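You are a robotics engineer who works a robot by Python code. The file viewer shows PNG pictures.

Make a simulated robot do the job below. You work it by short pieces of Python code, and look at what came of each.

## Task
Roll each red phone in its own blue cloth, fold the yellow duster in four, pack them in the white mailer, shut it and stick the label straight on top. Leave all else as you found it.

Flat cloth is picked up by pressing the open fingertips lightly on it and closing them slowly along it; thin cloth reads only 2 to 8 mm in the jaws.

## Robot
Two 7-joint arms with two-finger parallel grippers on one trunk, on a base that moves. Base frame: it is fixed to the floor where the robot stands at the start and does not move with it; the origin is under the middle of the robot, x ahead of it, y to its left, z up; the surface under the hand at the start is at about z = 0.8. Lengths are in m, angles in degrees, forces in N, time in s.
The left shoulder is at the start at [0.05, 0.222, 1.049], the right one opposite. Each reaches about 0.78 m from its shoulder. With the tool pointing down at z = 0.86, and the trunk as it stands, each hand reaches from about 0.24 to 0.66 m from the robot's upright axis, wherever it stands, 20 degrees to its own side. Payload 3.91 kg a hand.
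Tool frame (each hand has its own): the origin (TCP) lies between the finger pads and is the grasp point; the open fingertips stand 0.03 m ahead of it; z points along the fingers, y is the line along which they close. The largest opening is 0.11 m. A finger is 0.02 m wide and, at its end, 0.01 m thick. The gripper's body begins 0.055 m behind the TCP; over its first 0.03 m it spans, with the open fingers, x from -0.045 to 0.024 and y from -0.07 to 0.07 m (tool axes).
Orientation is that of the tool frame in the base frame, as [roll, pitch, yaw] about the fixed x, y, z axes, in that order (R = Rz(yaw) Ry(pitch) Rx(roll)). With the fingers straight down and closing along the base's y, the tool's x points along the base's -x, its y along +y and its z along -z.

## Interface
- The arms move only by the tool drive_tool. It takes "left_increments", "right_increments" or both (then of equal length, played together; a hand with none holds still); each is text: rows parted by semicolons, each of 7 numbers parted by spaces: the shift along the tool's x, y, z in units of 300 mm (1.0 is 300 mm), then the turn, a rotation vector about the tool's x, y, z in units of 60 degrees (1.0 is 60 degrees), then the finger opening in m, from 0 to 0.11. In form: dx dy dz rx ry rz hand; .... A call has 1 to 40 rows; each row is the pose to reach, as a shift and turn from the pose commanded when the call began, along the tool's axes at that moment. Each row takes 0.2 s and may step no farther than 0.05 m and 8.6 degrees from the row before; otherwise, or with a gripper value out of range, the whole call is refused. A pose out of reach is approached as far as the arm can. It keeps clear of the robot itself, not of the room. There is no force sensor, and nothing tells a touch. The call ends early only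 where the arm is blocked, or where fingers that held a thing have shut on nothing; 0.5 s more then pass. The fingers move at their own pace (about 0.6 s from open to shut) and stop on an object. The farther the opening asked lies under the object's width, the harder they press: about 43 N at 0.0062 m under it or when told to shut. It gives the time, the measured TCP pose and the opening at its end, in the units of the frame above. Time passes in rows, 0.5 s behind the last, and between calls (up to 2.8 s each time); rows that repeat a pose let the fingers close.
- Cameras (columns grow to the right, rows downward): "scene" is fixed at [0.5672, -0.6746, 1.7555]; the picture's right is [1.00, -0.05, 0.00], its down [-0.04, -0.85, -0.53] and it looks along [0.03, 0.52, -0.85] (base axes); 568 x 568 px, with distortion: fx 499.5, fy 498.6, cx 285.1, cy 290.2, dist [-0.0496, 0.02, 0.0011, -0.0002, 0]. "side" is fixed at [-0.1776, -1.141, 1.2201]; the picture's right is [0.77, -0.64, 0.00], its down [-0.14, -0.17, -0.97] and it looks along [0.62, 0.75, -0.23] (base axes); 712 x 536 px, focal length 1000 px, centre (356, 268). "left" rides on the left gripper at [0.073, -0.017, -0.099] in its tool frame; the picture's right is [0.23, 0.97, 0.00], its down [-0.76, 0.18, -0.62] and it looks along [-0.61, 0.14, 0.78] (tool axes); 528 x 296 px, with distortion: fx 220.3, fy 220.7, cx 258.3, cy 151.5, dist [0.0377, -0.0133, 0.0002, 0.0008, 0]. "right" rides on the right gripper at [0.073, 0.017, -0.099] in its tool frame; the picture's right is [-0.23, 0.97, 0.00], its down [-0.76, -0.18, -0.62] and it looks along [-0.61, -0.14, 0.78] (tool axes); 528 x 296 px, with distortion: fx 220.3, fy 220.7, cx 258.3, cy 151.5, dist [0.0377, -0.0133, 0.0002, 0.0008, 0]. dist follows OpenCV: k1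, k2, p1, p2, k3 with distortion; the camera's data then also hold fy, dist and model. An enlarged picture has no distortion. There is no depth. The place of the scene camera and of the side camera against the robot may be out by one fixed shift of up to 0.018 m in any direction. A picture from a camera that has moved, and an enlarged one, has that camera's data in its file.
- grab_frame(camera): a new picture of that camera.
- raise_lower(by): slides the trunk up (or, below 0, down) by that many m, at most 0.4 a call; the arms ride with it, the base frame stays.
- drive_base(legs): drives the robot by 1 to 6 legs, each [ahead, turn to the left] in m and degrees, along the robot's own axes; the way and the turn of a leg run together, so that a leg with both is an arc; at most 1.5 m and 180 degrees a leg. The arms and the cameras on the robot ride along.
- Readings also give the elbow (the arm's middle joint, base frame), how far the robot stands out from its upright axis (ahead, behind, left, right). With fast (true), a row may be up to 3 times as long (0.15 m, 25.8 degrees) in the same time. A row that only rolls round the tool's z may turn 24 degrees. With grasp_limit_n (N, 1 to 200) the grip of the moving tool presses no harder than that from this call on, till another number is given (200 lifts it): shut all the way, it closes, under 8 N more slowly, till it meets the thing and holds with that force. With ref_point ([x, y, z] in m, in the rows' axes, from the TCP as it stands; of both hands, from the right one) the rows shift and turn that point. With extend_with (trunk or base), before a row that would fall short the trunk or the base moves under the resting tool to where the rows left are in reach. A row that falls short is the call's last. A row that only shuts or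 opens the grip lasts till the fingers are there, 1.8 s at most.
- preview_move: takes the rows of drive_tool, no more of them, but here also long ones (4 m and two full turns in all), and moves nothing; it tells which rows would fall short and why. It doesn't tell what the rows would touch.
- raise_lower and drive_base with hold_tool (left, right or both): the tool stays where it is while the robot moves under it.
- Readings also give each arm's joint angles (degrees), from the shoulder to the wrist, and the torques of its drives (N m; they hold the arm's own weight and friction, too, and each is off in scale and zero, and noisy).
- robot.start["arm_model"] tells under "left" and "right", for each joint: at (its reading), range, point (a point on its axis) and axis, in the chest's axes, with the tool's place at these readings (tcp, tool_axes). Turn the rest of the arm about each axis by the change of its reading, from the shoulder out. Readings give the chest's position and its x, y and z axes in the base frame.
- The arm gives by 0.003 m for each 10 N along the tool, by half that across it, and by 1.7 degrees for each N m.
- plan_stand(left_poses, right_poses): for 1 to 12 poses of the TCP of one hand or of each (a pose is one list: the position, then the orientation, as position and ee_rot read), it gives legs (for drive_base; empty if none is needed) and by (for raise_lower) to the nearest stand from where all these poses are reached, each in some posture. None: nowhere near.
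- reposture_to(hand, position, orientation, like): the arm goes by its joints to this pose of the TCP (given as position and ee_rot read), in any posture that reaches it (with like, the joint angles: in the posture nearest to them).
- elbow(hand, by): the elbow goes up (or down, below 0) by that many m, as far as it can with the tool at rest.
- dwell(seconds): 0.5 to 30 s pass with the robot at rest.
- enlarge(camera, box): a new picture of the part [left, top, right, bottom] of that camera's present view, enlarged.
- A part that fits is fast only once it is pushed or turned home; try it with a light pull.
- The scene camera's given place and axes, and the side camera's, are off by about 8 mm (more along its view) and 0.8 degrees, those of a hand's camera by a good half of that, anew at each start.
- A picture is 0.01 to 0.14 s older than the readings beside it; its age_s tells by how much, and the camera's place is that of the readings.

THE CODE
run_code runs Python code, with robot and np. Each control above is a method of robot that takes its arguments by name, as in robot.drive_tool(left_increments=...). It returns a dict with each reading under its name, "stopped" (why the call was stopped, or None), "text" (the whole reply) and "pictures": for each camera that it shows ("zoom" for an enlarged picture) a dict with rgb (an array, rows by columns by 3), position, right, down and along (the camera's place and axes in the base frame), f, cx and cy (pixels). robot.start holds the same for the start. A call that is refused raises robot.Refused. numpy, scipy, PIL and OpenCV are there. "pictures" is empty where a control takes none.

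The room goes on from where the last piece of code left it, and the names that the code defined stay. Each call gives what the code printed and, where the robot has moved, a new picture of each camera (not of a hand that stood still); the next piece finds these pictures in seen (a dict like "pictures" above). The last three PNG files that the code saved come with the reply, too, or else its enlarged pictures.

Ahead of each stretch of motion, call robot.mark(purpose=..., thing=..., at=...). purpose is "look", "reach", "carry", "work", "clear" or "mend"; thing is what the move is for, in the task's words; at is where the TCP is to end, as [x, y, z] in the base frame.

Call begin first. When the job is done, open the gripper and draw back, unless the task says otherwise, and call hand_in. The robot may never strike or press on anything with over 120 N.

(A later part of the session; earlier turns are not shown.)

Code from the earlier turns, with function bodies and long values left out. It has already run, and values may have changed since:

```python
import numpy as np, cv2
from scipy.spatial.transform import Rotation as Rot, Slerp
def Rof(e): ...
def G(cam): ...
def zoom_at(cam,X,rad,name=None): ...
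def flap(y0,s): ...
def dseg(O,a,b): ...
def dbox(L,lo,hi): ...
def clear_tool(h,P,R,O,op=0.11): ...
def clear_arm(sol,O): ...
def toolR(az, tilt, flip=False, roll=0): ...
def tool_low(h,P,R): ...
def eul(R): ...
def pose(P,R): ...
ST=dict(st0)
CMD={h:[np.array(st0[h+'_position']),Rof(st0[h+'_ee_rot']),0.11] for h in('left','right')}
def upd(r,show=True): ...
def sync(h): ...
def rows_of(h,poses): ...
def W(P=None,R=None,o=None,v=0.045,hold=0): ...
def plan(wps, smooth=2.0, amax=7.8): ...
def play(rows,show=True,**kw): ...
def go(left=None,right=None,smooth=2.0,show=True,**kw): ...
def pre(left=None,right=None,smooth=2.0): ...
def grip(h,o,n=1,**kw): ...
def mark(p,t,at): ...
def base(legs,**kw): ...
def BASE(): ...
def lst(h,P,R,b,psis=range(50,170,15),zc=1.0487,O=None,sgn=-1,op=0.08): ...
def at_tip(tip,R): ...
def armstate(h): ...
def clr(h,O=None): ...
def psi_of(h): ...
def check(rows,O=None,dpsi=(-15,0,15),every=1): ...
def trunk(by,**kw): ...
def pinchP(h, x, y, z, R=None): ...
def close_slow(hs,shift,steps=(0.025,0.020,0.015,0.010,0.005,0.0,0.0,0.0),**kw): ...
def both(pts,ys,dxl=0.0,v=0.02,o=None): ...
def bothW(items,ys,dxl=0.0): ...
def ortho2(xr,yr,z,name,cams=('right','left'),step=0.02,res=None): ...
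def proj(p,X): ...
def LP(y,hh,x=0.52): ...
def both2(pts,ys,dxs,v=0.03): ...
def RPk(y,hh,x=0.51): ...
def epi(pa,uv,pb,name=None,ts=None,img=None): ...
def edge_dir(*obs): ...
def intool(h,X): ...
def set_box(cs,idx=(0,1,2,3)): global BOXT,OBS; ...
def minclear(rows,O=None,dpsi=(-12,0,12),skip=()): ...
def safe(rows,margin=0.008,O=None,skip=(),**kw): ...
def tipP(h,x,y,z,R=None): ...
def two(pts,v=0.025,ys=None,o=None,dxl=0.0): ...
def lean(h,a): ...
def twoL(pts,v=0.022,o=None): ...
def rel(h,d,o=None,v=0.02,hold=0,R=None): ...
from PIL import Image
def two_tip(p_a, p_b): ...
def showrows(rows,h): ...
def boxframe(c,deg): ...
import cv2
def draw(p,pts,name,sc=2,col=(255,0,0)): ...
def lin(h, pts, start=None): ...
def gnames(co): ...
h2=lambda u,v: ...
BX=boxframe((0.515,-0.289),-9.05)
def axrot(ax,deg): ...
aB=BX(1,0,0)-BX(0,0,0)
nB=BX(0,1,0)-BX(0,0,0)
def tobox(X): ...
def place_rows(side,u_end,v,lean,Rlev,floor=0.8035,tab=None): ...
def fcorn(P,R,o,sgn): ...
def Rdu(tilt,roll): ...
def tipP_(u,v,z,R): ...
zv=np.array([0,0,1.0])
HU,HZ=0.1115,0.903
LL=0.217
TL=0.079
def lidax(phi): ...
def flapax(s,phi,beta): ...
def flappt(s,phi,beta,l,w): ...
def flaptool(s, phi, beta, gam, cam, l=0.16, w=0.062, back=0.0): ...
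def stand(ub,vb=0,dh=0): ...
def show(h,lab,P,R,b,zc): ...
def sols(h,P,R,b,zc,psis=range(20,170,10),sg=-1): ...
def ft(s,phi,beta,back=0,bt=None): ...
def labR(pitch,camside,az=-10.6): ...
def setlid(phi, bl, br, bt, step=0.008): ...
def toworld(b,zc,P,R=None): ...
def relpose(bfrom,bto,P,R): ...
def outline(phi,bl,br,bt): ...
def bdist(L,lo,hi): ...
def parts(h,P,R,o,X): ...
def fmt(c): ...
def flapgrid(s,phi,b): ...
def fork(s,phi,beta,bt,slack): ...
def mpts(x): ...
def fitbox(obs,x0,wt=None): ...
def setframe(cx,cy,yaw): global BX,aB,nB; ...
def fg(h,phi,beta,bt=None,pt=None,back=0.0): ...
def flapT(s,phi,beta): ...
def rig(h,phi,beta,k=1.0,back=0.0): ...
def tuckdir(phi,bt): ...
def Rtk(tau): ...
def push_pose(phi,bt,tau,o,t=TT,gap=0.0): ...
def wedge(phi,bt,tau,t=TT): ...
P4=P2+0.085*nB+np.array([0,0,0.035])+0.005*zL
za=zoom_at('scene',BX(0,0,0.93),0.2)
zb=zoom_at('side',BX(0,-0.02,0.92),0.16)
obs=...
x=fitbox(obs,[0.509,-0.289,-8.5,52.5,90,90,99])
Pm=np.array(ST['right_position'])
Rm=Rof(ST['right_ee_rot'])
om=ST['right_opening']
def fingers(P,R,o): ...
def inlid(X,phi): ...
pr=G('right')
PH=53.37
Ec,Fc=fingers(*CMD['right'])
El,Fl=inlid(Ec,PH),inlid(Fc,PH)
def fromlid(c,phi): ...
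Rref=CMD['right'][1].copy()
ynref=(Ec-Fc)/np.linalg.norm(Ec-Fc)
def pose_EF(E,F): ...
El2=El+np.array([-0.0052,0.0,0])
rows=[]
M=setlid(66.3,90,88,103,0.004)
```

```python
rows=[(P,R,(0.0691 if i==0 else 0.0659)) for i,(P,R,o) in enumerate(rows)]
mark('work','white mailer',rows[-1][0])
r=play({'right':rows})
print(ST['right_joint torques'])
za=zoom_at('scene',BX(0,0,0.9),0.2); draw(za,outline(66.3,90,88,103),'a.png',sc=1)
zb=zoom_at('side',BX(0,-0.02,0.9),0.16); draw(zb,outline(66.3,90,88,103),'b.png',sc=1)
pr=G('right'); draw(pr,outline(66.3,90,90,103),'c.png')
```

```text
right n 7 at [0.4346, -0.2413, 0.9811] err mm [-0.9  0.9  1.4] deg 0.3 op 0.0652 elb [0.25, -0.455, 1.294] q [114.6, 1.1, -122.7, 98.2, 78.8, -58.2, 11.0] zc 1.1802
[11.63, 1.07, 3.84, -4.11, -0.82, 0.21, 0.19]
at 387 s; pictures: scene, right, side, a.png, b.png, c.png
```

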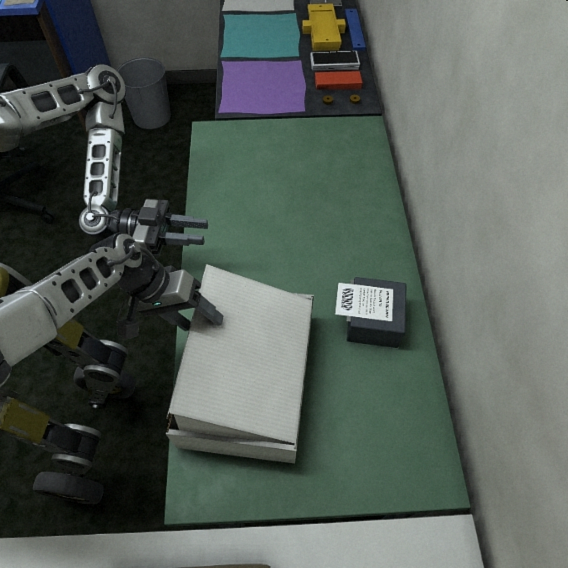

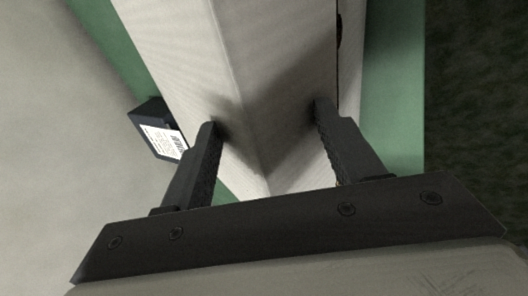

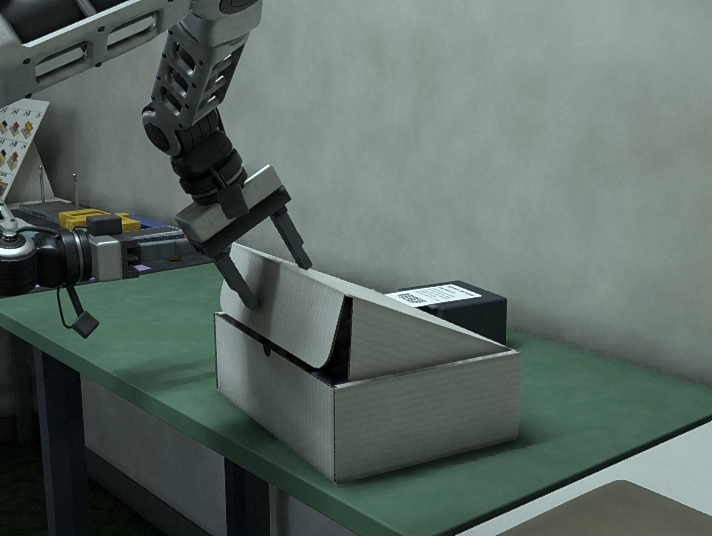

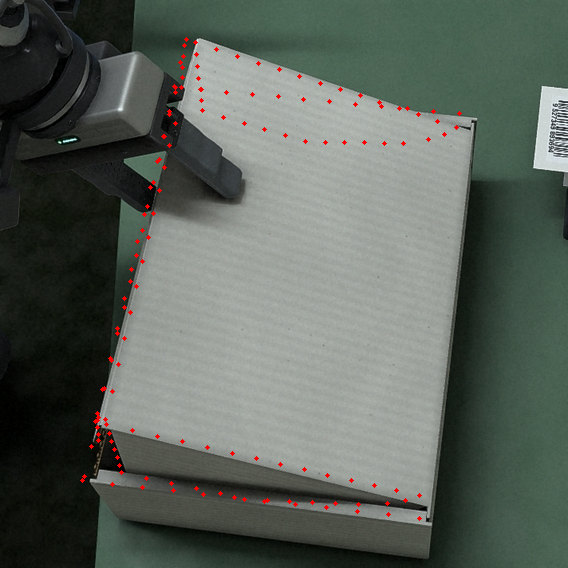

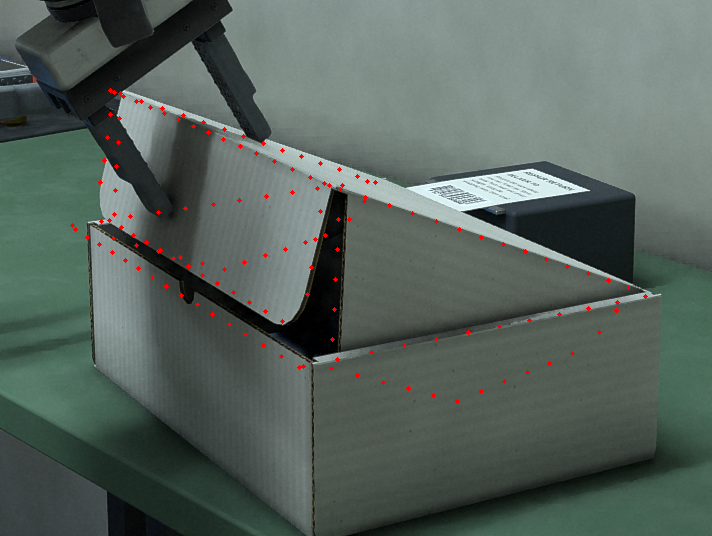

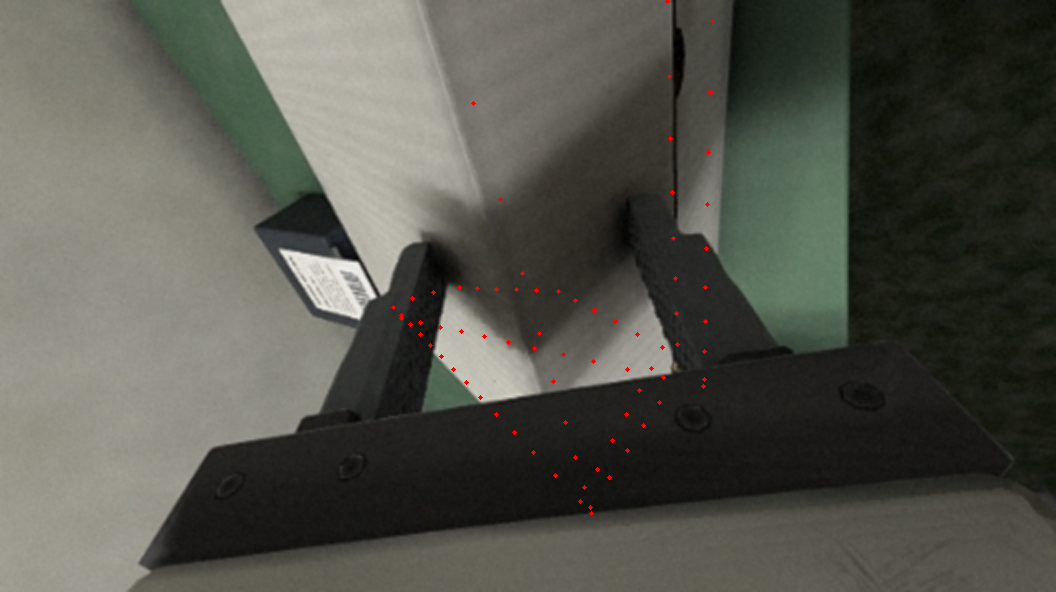

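```python
obs=[(za,'FR',(90,481)),(za,'BR',(433,521)),(za,'BL',(476,118)),(za,'lidL',(197,39)),(za,'lidR',(103,426)),
     (zb,'FR',(313,362)),(zb,'BR',(661,295)),(zb,'FL',(88,222)),(zb,'lidR',(339,190)),(zb,'tuckR',(276,324))]
x=fitbox(obs,[0.518,-0.289,-9,66.5,90,88,96])
setframe(*x[:3])
Pm=np.array(ST['right_position']); Rm=Rof(ST['right_ee_rot']); om=ST['right_opening']
for nm,(P,R,o) in (('meas',(Pm,Rm,om)),('cmd',CMD['right'])):
    E,F=fingers(P,R,o); print(nm,'E',inlid(E,x[3]).round(4),'F',inlid(F,x[3]).round(4), 'bt from E',90+np.degrees(np.arctan2(LL+0.0018-inlid(E,x[3])[0],inlid(E,x[3])[1])))
td,tn=tuckdir(x[3],x[6]); print('tip',tobox(BX(HU,0,HZ)+LL*lidax(x[3])[0]+TL*td))
pl=G('left'); Image.fromarray(cv2.resize(pl['rgb'],None,fx=2,fy=2,interpolation=cv2.INTER_CUBIC)).save('a.png')
zc_=zoom_at('side',BX(-0.11,-0.12,0.93),0.06,'b.png')
zd=zoom_at('scene',BX(-0.1,-0.12,0.93),0.06,'c.png')
```

```text
fit [ 0.5191 -0.2919 -9.4229 67.173  90.     88.     92.7123] res mm {'FR:0': 1.6, 'BR:1': 2.5, 'BL:2': 1.8, 'lidL:3': 3.2, 'lidR:4': 2.2, 'FR:5': 0.8, 'BR:6': 1.8, 'FL:7': 0.3, 'lidR:8': 0.5, 'tuckR:9': 0.3}
meas E [0.2136 0.051  0.036 ] F [ 0.1739 -0.0008  0.036 ] bt from E 95.82529778591379
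cmd E [0.2122 0.0521 0.0353] F [ 0.1723 -0.0004  0.0353] bt from E 97.25188999232527
tip [-0.1157 -0.      0.913 ]
at 387 s; pictures: a.png, b.png, c.png
```

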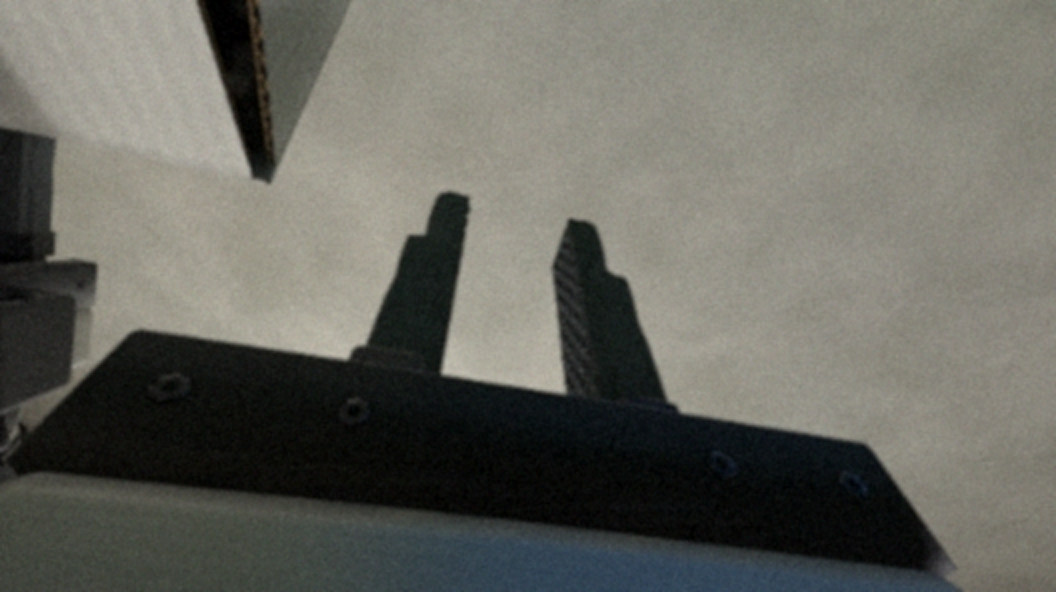

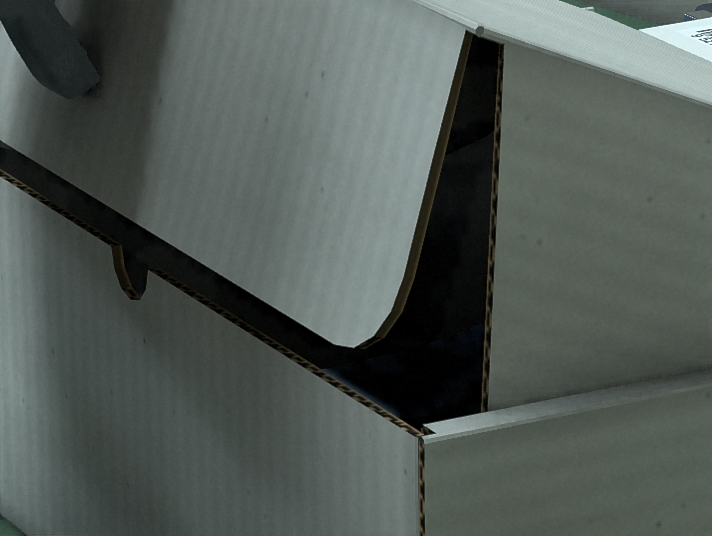

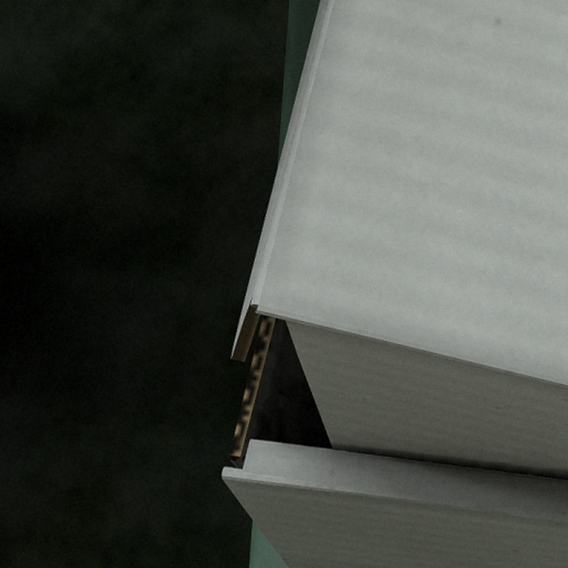

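```python
PH=67.17
Ec,Fc=fingers(*CMD['right']); El,Fl=inlid(Ec,PH),inlid(Fc,PH)
Rref=CMD['right'][1].copy(); ynref=(Ec-Fc)/np.linalg.norm(Ec-Fc)
yl=(El-Fl)/np.linalg.norm(El-Fl)
rows=[]
for k,(o,dphi) in enumerate([(0.0625,0.0),(0.059,0.2),(0.0555,0.5),(0.052,0.9)]):
    phi=PH+dphi
    rows.append(pose_EF(fromlid(Fl+yl*o,phi),fromlid(Fl,phi)))
    e=Fl+yl*o; print(o,e.round(4),'bt',90+np.degrees(np.arctan2(LL+0.0018-e[0],e[1])))
M=setlid(68.1,90,88,104,0.004)
print({k:fmt(parts('right',*rows[-1],M[k])) for k in ('lid','tuck','walls')})
mark('work','white mailer',rows[-1][0])
r=play({'right':rows})
print(ST['right_joint torques'])
za=zoom_at('scene',BX(0,0,0.9),0.2); draw(za,outline(68.1,90,88,104),'a.png',sc=1)
zb=zoom_at('side',BX(0,-0.02,0.9),0.16); draw(zb,outline(68.1,90,88,104),'b.png',sc=1)
zd=zoom_at('scene',BX(-0.1,-0.12,0.93),0.06,'c.png')
```

```text
0.0625 [0.2101 0.0494 0.0353] bt 99.97829836081937
0.059 [0.208  0.0466 0.0353] bt 103.0578456126794
0.0555 [0.2059 0.0438 0.0353] bt 106.43848278441675
0.052 [0.2038 0.041  0.0353] bt 110.13942811018526
{'lid': 'f+ 25 f- 1 body 50 side 50 cam 83 wrist 78', 'tuck': 'f+ 0 f- 27 body 50 side 50 cam 83 wrist 78', 'walls': 'f+ 35 f- 90 body 110 side 116 cam 147 wrist 148'}
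right n 4 at [0.4389, -0.2422, 0.9805] err mm [-1.3  0.8  0.4] deg 0.3 op 0.0524 elb [0.25, -0.456, 1.293] q [114.4, 1.1, -123.0, 98.0, 77.4, -57.8, 11.4] zc 1.1802
[12.41, 2.05, 3.68, -4.62, -1.01, 0.01, 0.14]
at 389 s; pictures: scene, right, side, a.png, b.png, c.png
```

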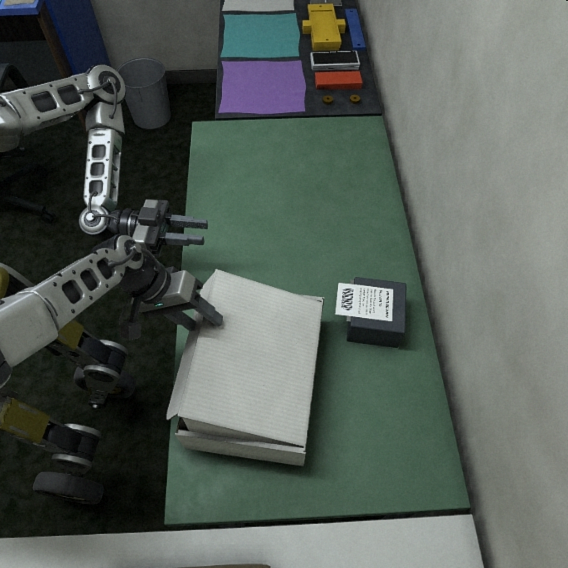

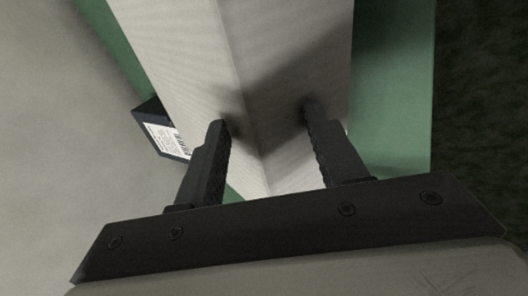

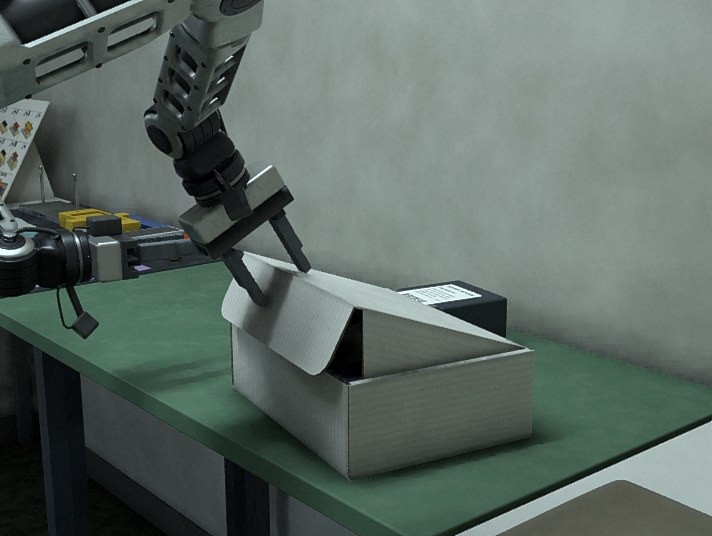

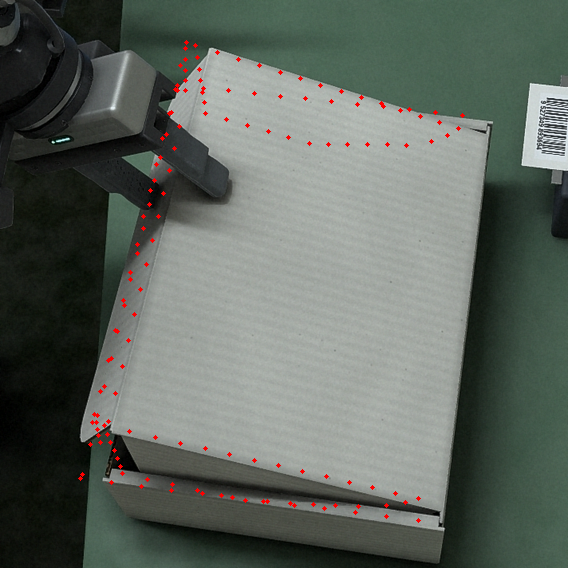

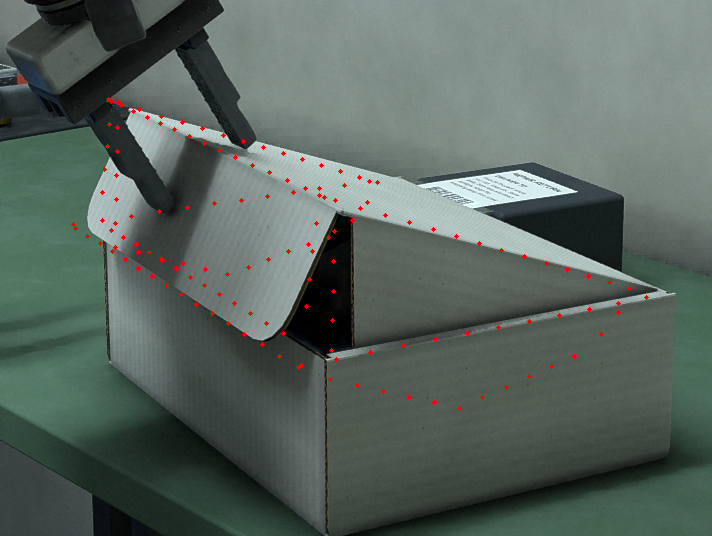

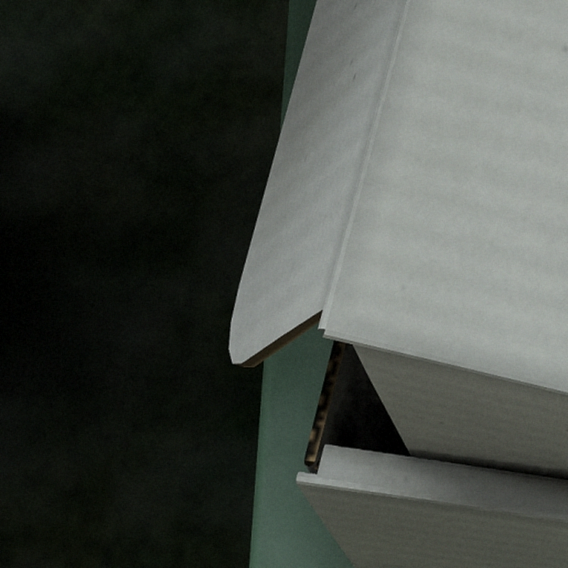

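```python
za=zoom_at('scene',BX(0.01,0,0.9),0.2,'a.png')
zb=zoom_at('side',BX(0.0,-0.02,0.9),0.16,'b.png')
pl=G('left'); pr=G('right')
Image.fromarray(np.vstack([cv2.resize(p['rgb'],None,fx=2,fy=2,interpolation=cv2.INTER_CUBIC) for p in (pl,pr)])).save('c.png')
```

```text
at 389 s; pictures: a.png, b.png, c.png
```

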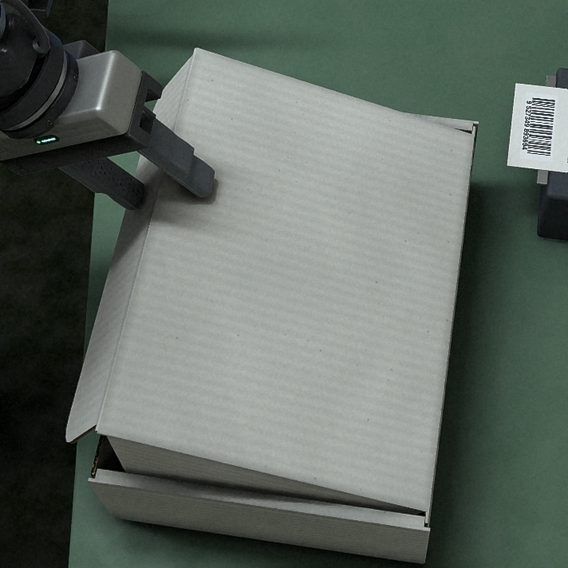

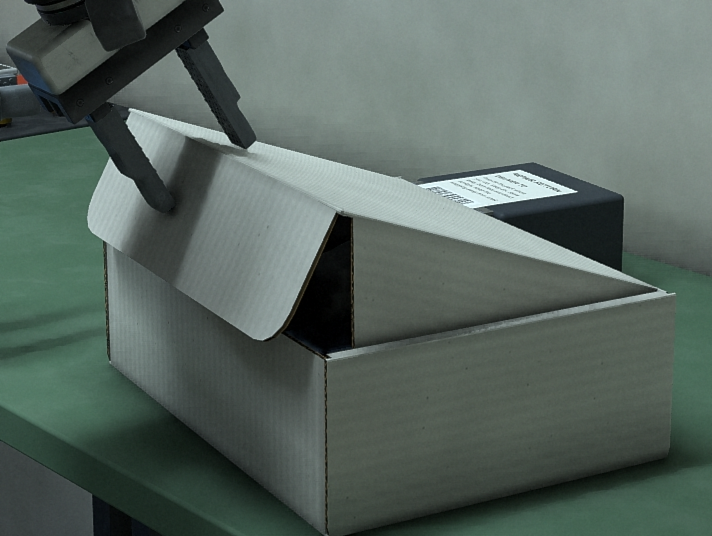

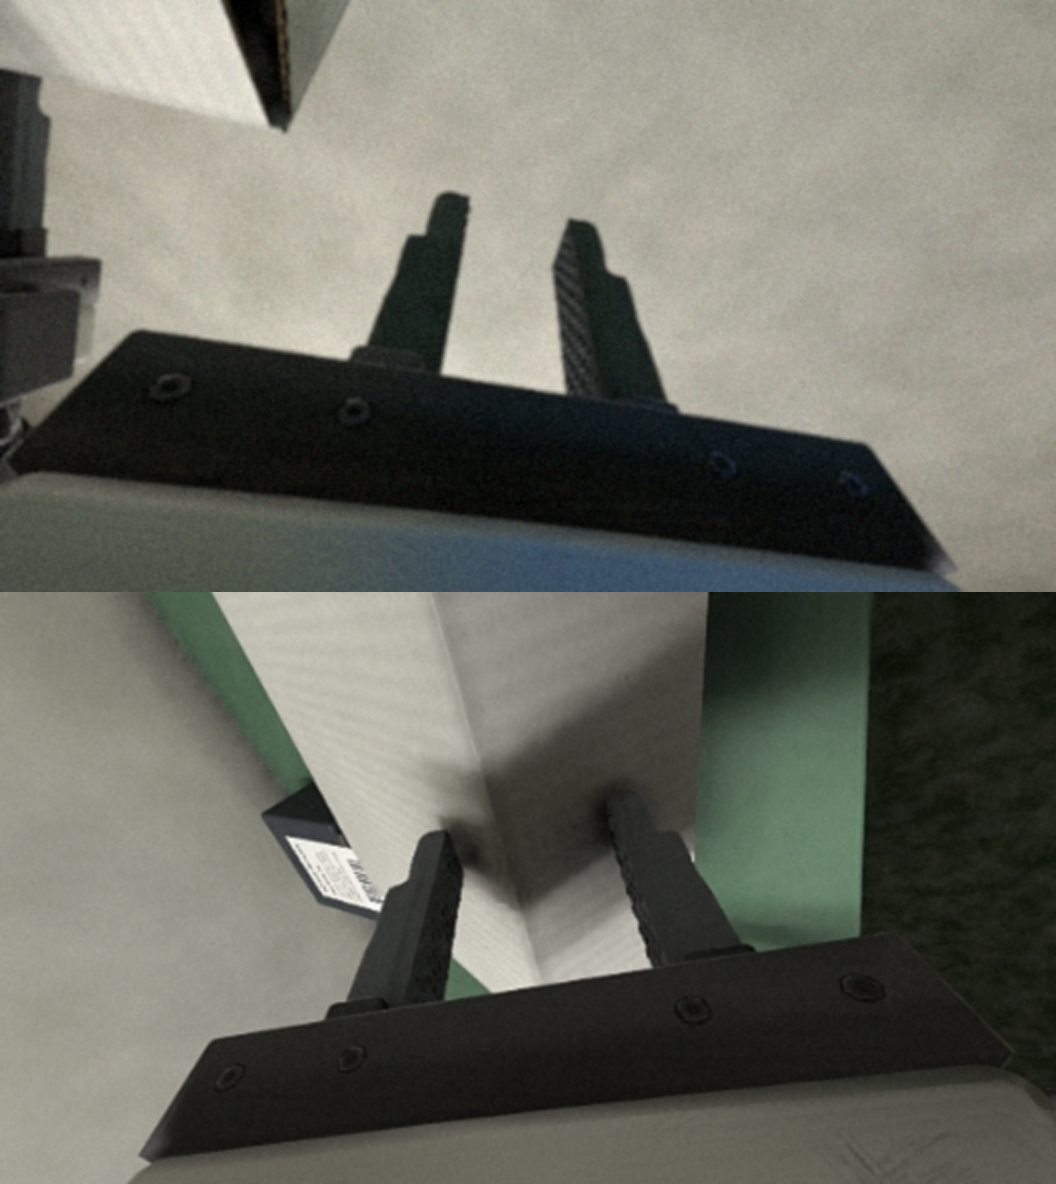

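```python
obs=[(za,'FR',(89,480)),(za,'BR',(430,530)),(za,'BL',(479,122)),(za,'lidL',(197,47)),(za,'lidR',(97,432)),(za,'tuckR',(68,437)),
     (zb,'FR',(327,359)),(zb,'BR',(675,293)),(zb,'lidR',(343,214)),(zb,'tuckR',(258,340))]
x=fitbox(obs,[0.53,-0.293,-10,70,90,88,75])
setframe(*x[:3]); PH=x[3]
Pm=np.array(ST['right_position']); Rm=Rof(ST['right_ee_rot']); om=ST['right_opening']
for nm,(P,R,o) in (('meas',(Pm,Rm,om)),('cmd',CMD['right'])):
    E,F=fingers(P,R,o); print(nm,'E',inlid(E,x[3]).round(4),'F',inlid(F,x[3]).round(4), 'bt from E',90+np.degrees(np.arctan2(LL+0.0018-inlid(E,x[3])[0],inlid(E,x[3])[1])),tobox(E).round(4),tobox(F).round(4))
td,tn=tuckdir(x[3],x[6]); print('tip',tobox(BX(HU,0,HZ)+LL*lidax(x[3])[0]+TL*td))
print('label free end in box coords',tobox(np.array([0.707,-0.150,0.87])),tobox(np.array([0.6997,-0.1875,0.87])),tobox(np.array([0.714,-0.1129,0.87])))
print('orig centre offset',np.hypot(x[0]-0.5254,x[1]+0.2498))
draw(za,outline(x[3],90,88,x[6]),'a.png',sc=1); draw(zb,outline(x[3],90,88,x[6]),'b.png',sc=1); draw(pr,outline(x[3],90,88,x[6]),'c.png')
```

```text
fit [  0.5371  -0.2976 -10.5263  71.0294  90.      88.      79.1532] res mm {'FR:0': 1.4, 'BR:1': 2.0, 'BL:2': 3.0, 'lidL:3': 4.9, 'lidR:4': 2.2, 'tuckR:5': 7.8, 'FR:6': 1.0, 'BR:7': 1.6, 'lidR:8': 1.2, 'tuckR:9': 1.8}
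meas E [0.2256 0.037  0.0364] F [ 0.1917 -0.0029  0.0375] bt from E 79.54791678497796 [-0.1139  0.0364  0.9413] [-0.0689  0.0375  0.9681]
cmd E [0.2239 0.0368 0.0358] F [ 0.1904 -0.0029  0.0367] bt from E 82.04621712128497 [-0.1122  0.0358  0.941 ] [-0.0676  0.0367  0.9677]
tip [-0.133 -0.     0.905]
label free end in box coords [0.14   0.1761 0.87  ] [0.1397 0.1379 0.87  ] [0.1401 0.2139 0.87  ]
orig centre offset 0.0491921850670831
at 389 s; pictures: a.png, b.png, c.png
```

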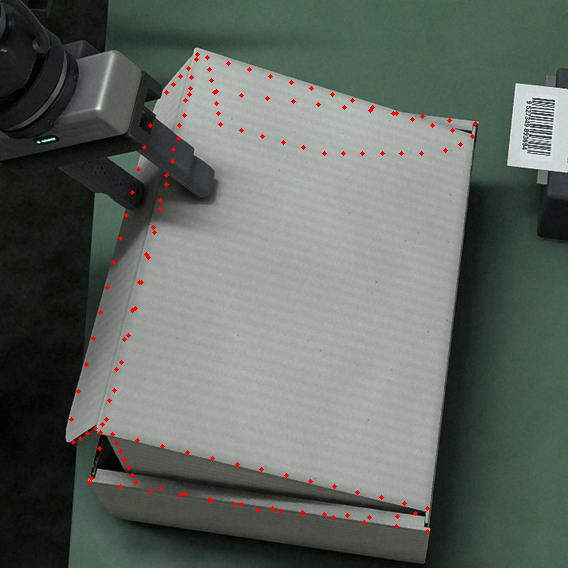

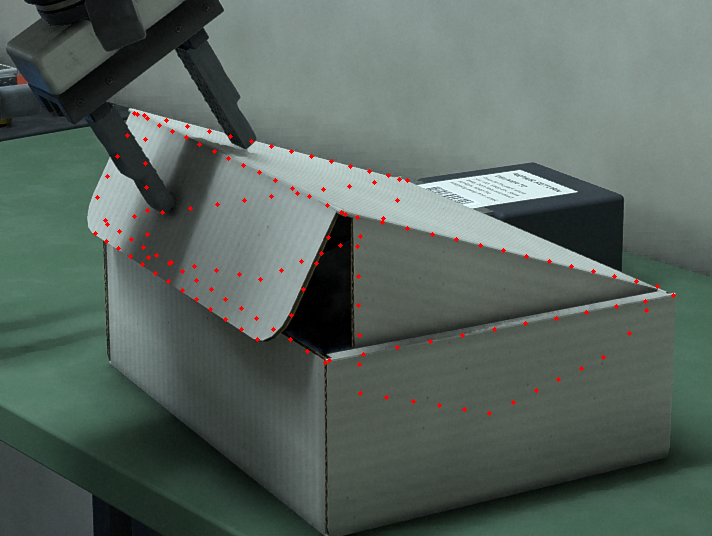

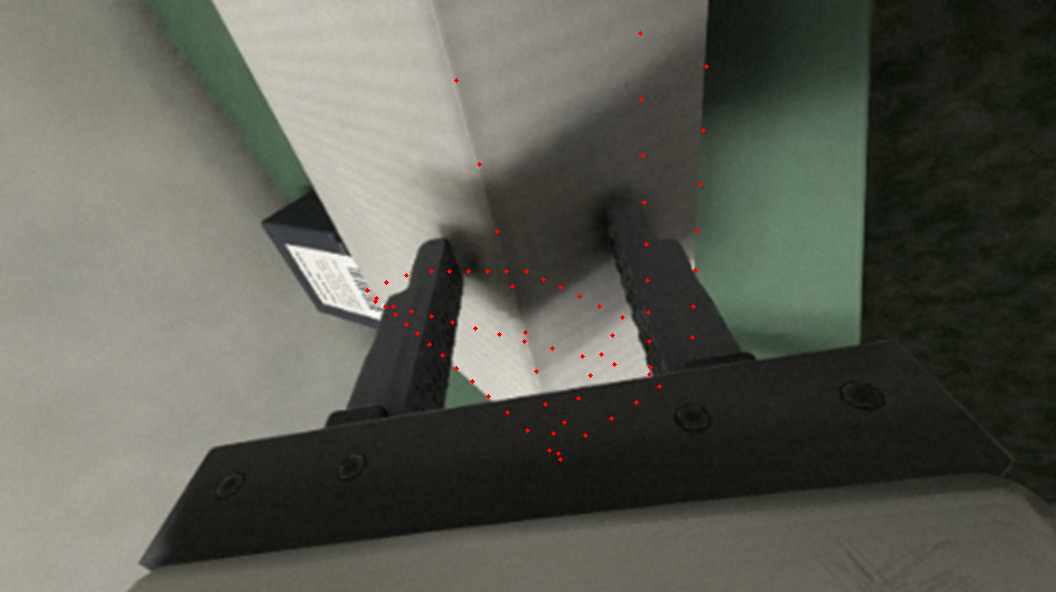

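```python
PH=70.8
def gpts(h,P,R,o):
    # rough surface points of a gripper
    L=[]
    for s in(1,-1):
        for z in np.linspace(-0.055,0.03,6):
            for xx in(-0.01,0.01): L.append((xx,s*(o/2+0.012),z))
    for xx in(-0.026,0.026):
        for y in np.linspace(-0.072,0.072,9):
            for z in(-0.055,-0.08,-0.105): L.append((xx,y,z))
    for y in(-0.022,0.022):
        for z in(-0.055,-0.115): L.append((-0.058,y,z))
    sy=-1 if h=='left' else 1
    for d in np.vstack([np.eye(3),-np.eye(3)]): L.append(np.array([0.084,0.019*sy,-0.113])+0.026*d)
    for z,r in((-0.125,0.042),(-0.15,0.042),(-0.19,0.055),(-0.23,0.055)):
        for t in np.linspace(0,6.28,12): L.append((r*np.cos(t),r*np.sin(t),z))
    return P+np.array(L)@R.T
RG=gpts('right',*CMD['right'])
la=np.array([np.cos(np.radians(-10.6)),np.sin(np.radians(-10.6)),0]); ln=np.array([-la[1],la[0],0]); L0=np.array([0.707,-0.150,0.870])
LABP=np.array([L0+a*la+b*ln for a in np.linspace(0,0.13,14) for b in np.linspace(-0.04,0.04,9)]+[L0+a*la+b*ln for a in np.linspace(0.024,0.13,12) for b in np.linspace(-0.06,0.06,13)])
M=setlid(66,90,88,100,0.008); LIDP=np.vstack([M['lid'],M['flapL'],M['walls']])
HL=np.array([BX(0.1125,v,0.904) for v in np.linspace(-0.02,0.14,81)])
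def hookpose(vh,az,pitch,roll,o=0.0,depth=0.014):
    a=np.cos(np.radians(az))*aB+np.sin(np.radians(az))*nB; n=np.cross(zv,a)
    z=a*np.cos(np.radians(pitch))-zv*np.sin(np.radians(pitch))
    x0=np.cross(n,z); x0=x0 if x0[2]<0 else -x0        # roll 0: camera below
    x=axrot(z,roll)@x0; R=np.column_stack([x,np.cross(z,x),z])
    m=np.cross(nB,z); m/=np.linalg.norm(m); m=m if m@aB>0 else -m      # from the hinge edge toward the finger
    sup=0.010*abs(m@R[:,0])+(o/2+0.0105)*abs(m@R[:,1])
    C=BX(0.1125,vh,0.904)+m*sup
    tip=C+z*(depth/np.sin(np.radians(pitch)))
    return tip-0.03*z,R,m
res=[]
for vh in (0.06,0.08,0.10):
  for az in (-15,-30,-45,-60):
    for pitch in (45,55,65):
      for roll in range(-180,180,30):
        P,R,m=hookpose(vh,az,pitch,roll)
        c=parts('left',P,R,0.0,LIDP); cb=min(c[k] for k in('body','side','cam','wrist'))
        if cb<0.015: continue
        cr=min(parts('left',P,R,0.0,RG).values()); cl=min(parts('left',P,R,0.0,LABP).values())
        wr=P-0.19*R[:,2]; d=np.linalg.norm(wr-np.array([0.057,0.020,1.18]))
        if d>0.565 or cr<0.03: continue
        res.append((vh,az,pitch,roll,cb,cr,cl,d,np.degrees(np.arcsin(m[2])),np.degrees(Rot.from_matrix(R@CMD['left'][1].T).magnitude())))
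for r_ in sorted(res,key=lambda r:(r[0],r[8])): print('vh %.2f az %d pitch %d roll %d  lid %.3f right %.3f label %.3f reach %.3f normal %.0f turn %.0f'%r_)
```

```text
at 389 s; pictures: none, as the robot has not moved
```

```python
res=[]
for vh in (0.06,0.08,0.10,0.12):
  for az in (-15,-30,-45,-60):
    for pitch in (35,45,55,65):
      best=None
      for roll in range(-180,180,15):
        P,R,m=hookpose(vh,az,pitch,roll,depth=0.012)
        c=parts('left',P,R,0.0,LIDP); cb=min(c[k] for k in('body','side','cam','wrist'))
        if best is None or cb>best[0]: best=(cb,roll,P,R,m)
      cb,roll,P,R,m=best
      cr=min(parts('left',P,R,0.0,RG).values()); cl=min(parts('left',P,R,0.0,LABP).values())
      wr=P-0.19*R[:,2]; d=np.linalg.norm(wr-np.array([0.057,0.020,1.18]))
      if cb>0.008 and d<0.62: print('vh %.2f az %d pitch %d roll %d  lid %.3f right %.3f label %.3f reach %.3f normal %.0f turn %.0f'%(vh,az,pitch,roll,cb,cr,cl,d,np.degrees(np.arcsin(m[2])),np.degrees(Rot.from_matrix(R@CMD['left'][1].T).magnitude())))
print(BASE(),ST['stands out'],ST['trunk travel left (down, up)'])
for pitch in (30,35,40):
    R=labR(pitch,-1); P=np.array([0.723,-0.150,0.869])-0.03*R[:,2]; print(pitch,np.linalg.norm(P-0.19*R[:,2]-np.array([0.057,0.020,1.18])))
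```

```text
vh 0.06 az -15 pitch 65 roll -30  lid 0.018 right 0.037 label 0.060 reach 0.593 normal 24 turn 68
vh 0.06 az -30 pitch 65 roll -45  lid 0.017 right 0.044 label 0.061 reach 0.597 normal 22 turn 72
vh 0.06 az -45 pitch 65 roll -45  lid 0.024 right 0.048 label 0.062 reach 0.606 normal 18 turn 74
vh 0.06 az -60 pitch 55 roll 0  lid 0.013 right 0.094 label 0.062 reach 0.609 normal 19 turn 81
vh 0.08 az -15 pitch 65 roll -30  lid 0.018 right 0.038 label 0.047 reach 0.588 normal 24 turn 68
vh 0.08 az -30 pitch 65 roll -45  lid 0.021 right 0.046 label 0.047 reach 0.593 normal 22 turn 72
vh 0.08 az -45 pitch 55 roll -60  lid 0.010 right 0.049 label 0.048 reach 0.583 normal 26 turn 74
vh 0.08 az -45 pitch 65 roll -45  lid 0.024 right 0.058 label 0.048 reach 0.603 normal 18 turn 74
vh 0.08 az -60 pitch 45 roll -15  lid 0.015 right 0.099 label 0.051 reach 0.597 normal 27 turn 72
vh 0.08 az -60 pitch 55 roll -15  lid 0.020 right 0.100 label 0.049 reach 0.608 normal 19 turn 77
vh 0.08 az -60 pitch 65 roll -60  lid 0.032 right 0.074 label 0.048 reach 0.619 normal 13 turn 80
vh 0.10 az -15 pitch 65 roll -30  lid 0.018 right 0.043 label 0.038 reach 0.585 normal 24 turn 68
vh 0.10 az -30 pitch 55 roll -60  lid 0.009 right 0.046 label 0.039 reach 0.566 normal 31 turn 73
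vh 0.10 az -30 pitch 65 roll -45  lid 0.025 right 0.054 label 0.038 reach 0.590 normal 22 turn 72
vh 0.10 az -45 pitch 55 roll -60  lid 0.017 right 0.062 label 0.038 reach 0.581 normal 26 turn 74
vh 0.10 az -45 pitch 65 roll -60  lid 0.031 right 0.068 label 0.037 reach 0.602 normal 18 turn 78
vh 0.10 az -60 pitch 35 roll -30  lid 0.013 right 0.108 label 0.035 reach 0.592 normal 36 turn 68
vh 0.10 az -60 pitch 45 roll -30  lid 0.021 right 0.109 label 0.040 reach 0.596 normal 27 turn 71
vh 0.10 az -60 pitch 55 roll -75  lid 0.026 right 0.084 label 0.037 reach 0.605 normal 19 turn 83
vh 0.10 az -60 pitch 65 roll -60  lid 0.034 right 0.087 label 0.038 reach 0.617 normal 13 turn 80
vh 0.12 az -15 pitch 55 roll -45  lid 0.008 right 0.040 label 0.030 reach 0.555 normal 34 turn 66
vh 0.12 az -15 pitch 65 roll -45  lid 0.027 right 0.057 label 0.029 reach 0.583 normal 24 turn 73
vh 0.12 az -30 pitch 55 roll -60  lid 0.020 right 0.056 label 0.028 reach 0.564 normal 31 turn 73
vh 0.12 az -30 pitch 65 roll -60  lid 0.030 right 0.069 label 0.027 reach 0.589 normal 22 turn 78
vh 0.12 az -45 pitch 35 roll -30  lid 0.009 right 0.102 label 0.029 reach 0.556 normal 45 turn 57
vh 0.12 az -45 pitch 45 roll -75  lid 0.016 right 0.073 label 0.028 reach 0.567 normal 35 turn 80
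vh 0.12 az -45 pitch 55 roll -75  lid 0.027 right 0.077 label 0.026 reach 0.581 normal 26 turn 81
vh 0.12 az -45 pitch 65 roll -60  lid 0.035 right 0.080 label 0.026 reach 0.600 normal 18 turn 78
vh 0.12 az -60 pitch 35 roll -45  lid 0.021 right 0.122 label 0.032 reach 0.591 normal 36 turn 71
vh 0.12 az -60 pitch 45 roll -90  lid 0.030 right 0.101 label 0.027 reach 0.597 normal 27 turn 91
vh 0.12 az -60 pitch 55 roll -30  lid 0.036 right 0.119 label 0.026 reach 0.605 normal 19 turn 74
vh 0.12 az -60 pitch 65 roll -75  lid 0.044 right 0.095 label 0.024 reach 0.618 normal 13 turn 84
(-0.0315, -0.1897, -10.2) [0.52, 0.29, 0.54, 0.29] [-0.422, 0.06]
30 0.536461978907656
35 0.5402495583279586
40 0.5462843086042036
at 389 s; pictures: none, as the robot has not moved
```

```python
Ph,Rh,mh=hookpose(0.108,-30,55,-60,depth=0.014)
print('hook',tobox(Ph),'tip',tobox(Ph+0.03*Rh[:,2]),'m',mh@aB,mh[2])
M=setlid(70.8,90,88,79,0.005); NOW=np.vstack([M['lid'],M['flapL'],M['walls'],M['tuck']])
M=setlid(67,90,88,104,0.005); UPP=np.vstack([M['lid'],M['flapL'],M['walls'],M['tuck']])
print('at hook',fmt(parts('left',Ph,Rh,0,NOW)),'|',fmt(parts('left',Ph,Rh,0,UPP)))
Pg=Ph+0.007*aB
Rc=CMD['left'][1]
def slerpR(Ra,Rb,t): return Rot.from_rotvec(Rot.from_matrix(Rb@Ra.T).as_rotvec()*t).as_matrix()@Ra
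way=[W(BX(-0.03,0.245,0.995),slerpR(Rc,Rh,0.35),0.015,0.25),W(BX(0.075,0.185,0.975),slerpR(Rc,Rh,0.85),0.0,0.2),W(Pg-0.035*Rh[:,2]+0.003*aB,Rh,0.0,0.15),W(Pg,Rh,0.0,0.07)]
rowsL=pre(left=way)
for i,(P,R,o) in enumerate(rowsL['left']):
    print(i,tobox(P).round(3),'box',fmt(parts('left',P,R,o,NOW)),'| right %.0f label %.0f'%(1000*min(parts('left',P,R,o,RG).values()),1000*min(parts('left',P,R,o,LABP).values())))
for sg in(-1,):
    for s_ in sols('left',Pg,Rh,BASE(),1.18,range(20,150,15),sg): print(s_[0],round(s_[1]),s_[2].round(0),s_[3].round(3))
```

```text
hook [0.1182 0.1117 0.9219] tip [0.1331 0.1031 0.8974] m 0.8550701132728741 0.5185123927038913
at hook f+ 2 f- 8 body 16 side 54 cam 30 wrist 55 | f+ 2 f- 8 body 12 side 52 cam 21 wrist 48
rows 12 every row is in reach
0 [-0.153  0.229  0.975] box f+ 108 f- 71 body 89 side 130 cam 133 wrist 144 | right 82 label 279
1 [-0.124  0.233  0.98 ] box f+ 106 f- 68 body 73 side 113 cam 112 wrist 129 | right 71 label 254
2 [-0.084  0.238  0.986] box f+ 106 f- 70 body 52 side 99 cam 85 wrist 111 | right 72 label 221
3 [-0.046  0.241  0.991] box f+ 108 f- 79 body 37 side 103 cam 67 wrist 94 | right 72 label 191
4 [-0.016  0.236  0.992] box f+ 102 f- 80 body 50 side 110 cam 53 wrist 85 | right 69 label 168
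5 [0.007 0.224 0.988] box f+ 88 f- 73 body 60 side 112 cam 32 wrist 80 | right 68 label 147
6 [0.029 0.211 0.984] box f+ 73 f- 64 body 69 side 114 cam 18 wrist 81 | right 60 label 127
7 [0.051 0.199 0.98 ] box f+ 60 f- 55 body 75 side 116 cam 22 wrist 88 | right 52 label 109
8 [0.074 0.179 0.972] box f+ 42 f- 41 body 73 side 112 cam 37 wrist 90 | right 55 label 90
9 [0.099 0.146 0.956] box f+ 17 f- 23 body 54 side 90 cam 45 wrist 81 | right 56 label 64
10 [0.118 0.119 0.934] box f+ 8 f- 14 body 29 side 67 cam 40 wrist 66 | right 56 label 40
11 [0.125 0.112 0.922] box f+ 4 f- 13 body 18 side 56 cam 32 wrist 57 | right 55 label 32
20 23 [ 65.  -0. -22.  33.  32. -62.  39.] [ 0.328 -0.037  1.069]
35 26 [ 67.   3. -36.  33.  44. -60.  43.] [ 0.334 -0.024  1.077]
50 29 [ 70.   6. -51.  33.  57. -56.  46.] [ 0.339 -0.013  1.088]
65 31 [ 73.   9. -66.  33.  70. -53.  49.] [ 0.344 -0.005  1.102]
80 31 [ 77.  10. -81.  33.  83. -48.  50.] [ 0.348 -0.001  1.117]
95 31 [ 81.  10. -96.  33.  98. -44.  50.] [ 0.351 -0.001  1.133]
110 31 [  85.    9. -111.   33.  113.  -40.   48.] [ 0.353 -0.005  1.149]
125 21 [  89.    7. -126.   33.  131.  -36.   45.] [ 0.353 -0.013  1.164]
140 6 [  92.    4. -141.   33.  150.  -34.   39.] [ 0.352 -0.025  1.176]
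at 389 s; pictures: scene, side
```

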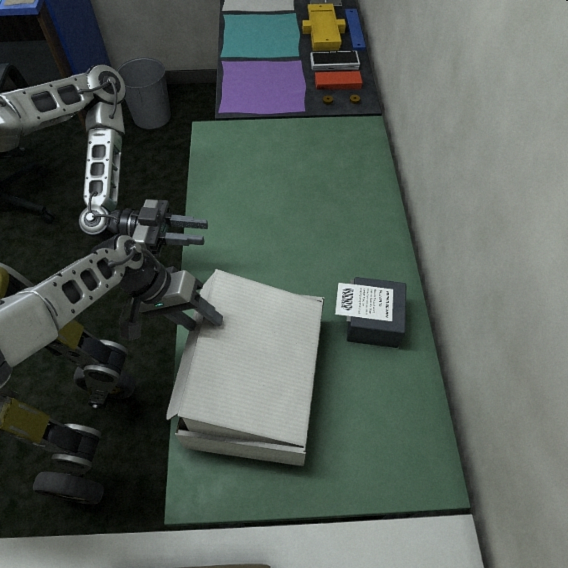

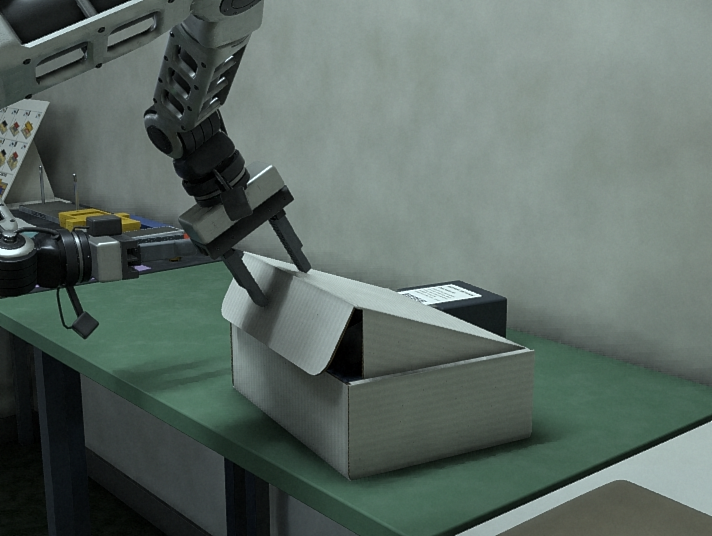

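```python
way=[W(BX(-0.03,0.25,1.005),slerpR(Rc,Rh,0.35),0.015,0.22),W(BX(0.08,0.19,0.99),slerpR(Rc,Rh,0.88),0.0,0.18),W(Pg-0.035*Rh[:,2]+0.005*aB,Rh,0.0,0.12),W(Pg,Rh,0.0,0.05)]
rowsL=pre(left=way)
print([round(1000*min(parts('left',P,R,o,NOW).values())) for P,R,o in rowsL['left']],[round(1000*min(parts('left',P,R,o,RG).values())) for P,R,o in rowsL['left']])
mark('mend','white mailer',Pg)
r=play(rowsL)
print(ST['right_position'],ST['right_opening'])
za=zoom_at('scene',BX(0.03,0.03,0.9),0.2); draw(za,outline(70.8,90,88,79),'a.png',sc=1)
zb=zoom_at('side',BX(0.0,0.0,0.93),0.16); draw(zb,outline(70.8,90,88,79),'b.png',sc=1)
pl=G('left'); draw(pl,[BX(0.1125,v,0.904) for v in np.linspace(-0.02,0.14,17)]+list(LABP[:126:4]),'c.png')
```

```text
rows 13 every row is in reach
[72, 70, 59, 46, 56, 47, 34, 33, 45, 49, 19, 9, 4] [83, 73, 74, 76, 75, 74, 68, 57, 57, 62, 58, 57, 55]
left n 13 at [0.6801, -0.2101, 0.922] err mm [-0.6  0.5  0.1] deg 0.1 op 0.0 elb [0.348, -0.002, 1.126] q [78.6, 9.7, -87.8, 31.9, 90.0, -46.1, 49.4] zc 1.184
[0.4392, -0.2423, 0.9804] 0.0524
at 392 s; pictures: scene, left, side, a.png, b.png, c.png
```

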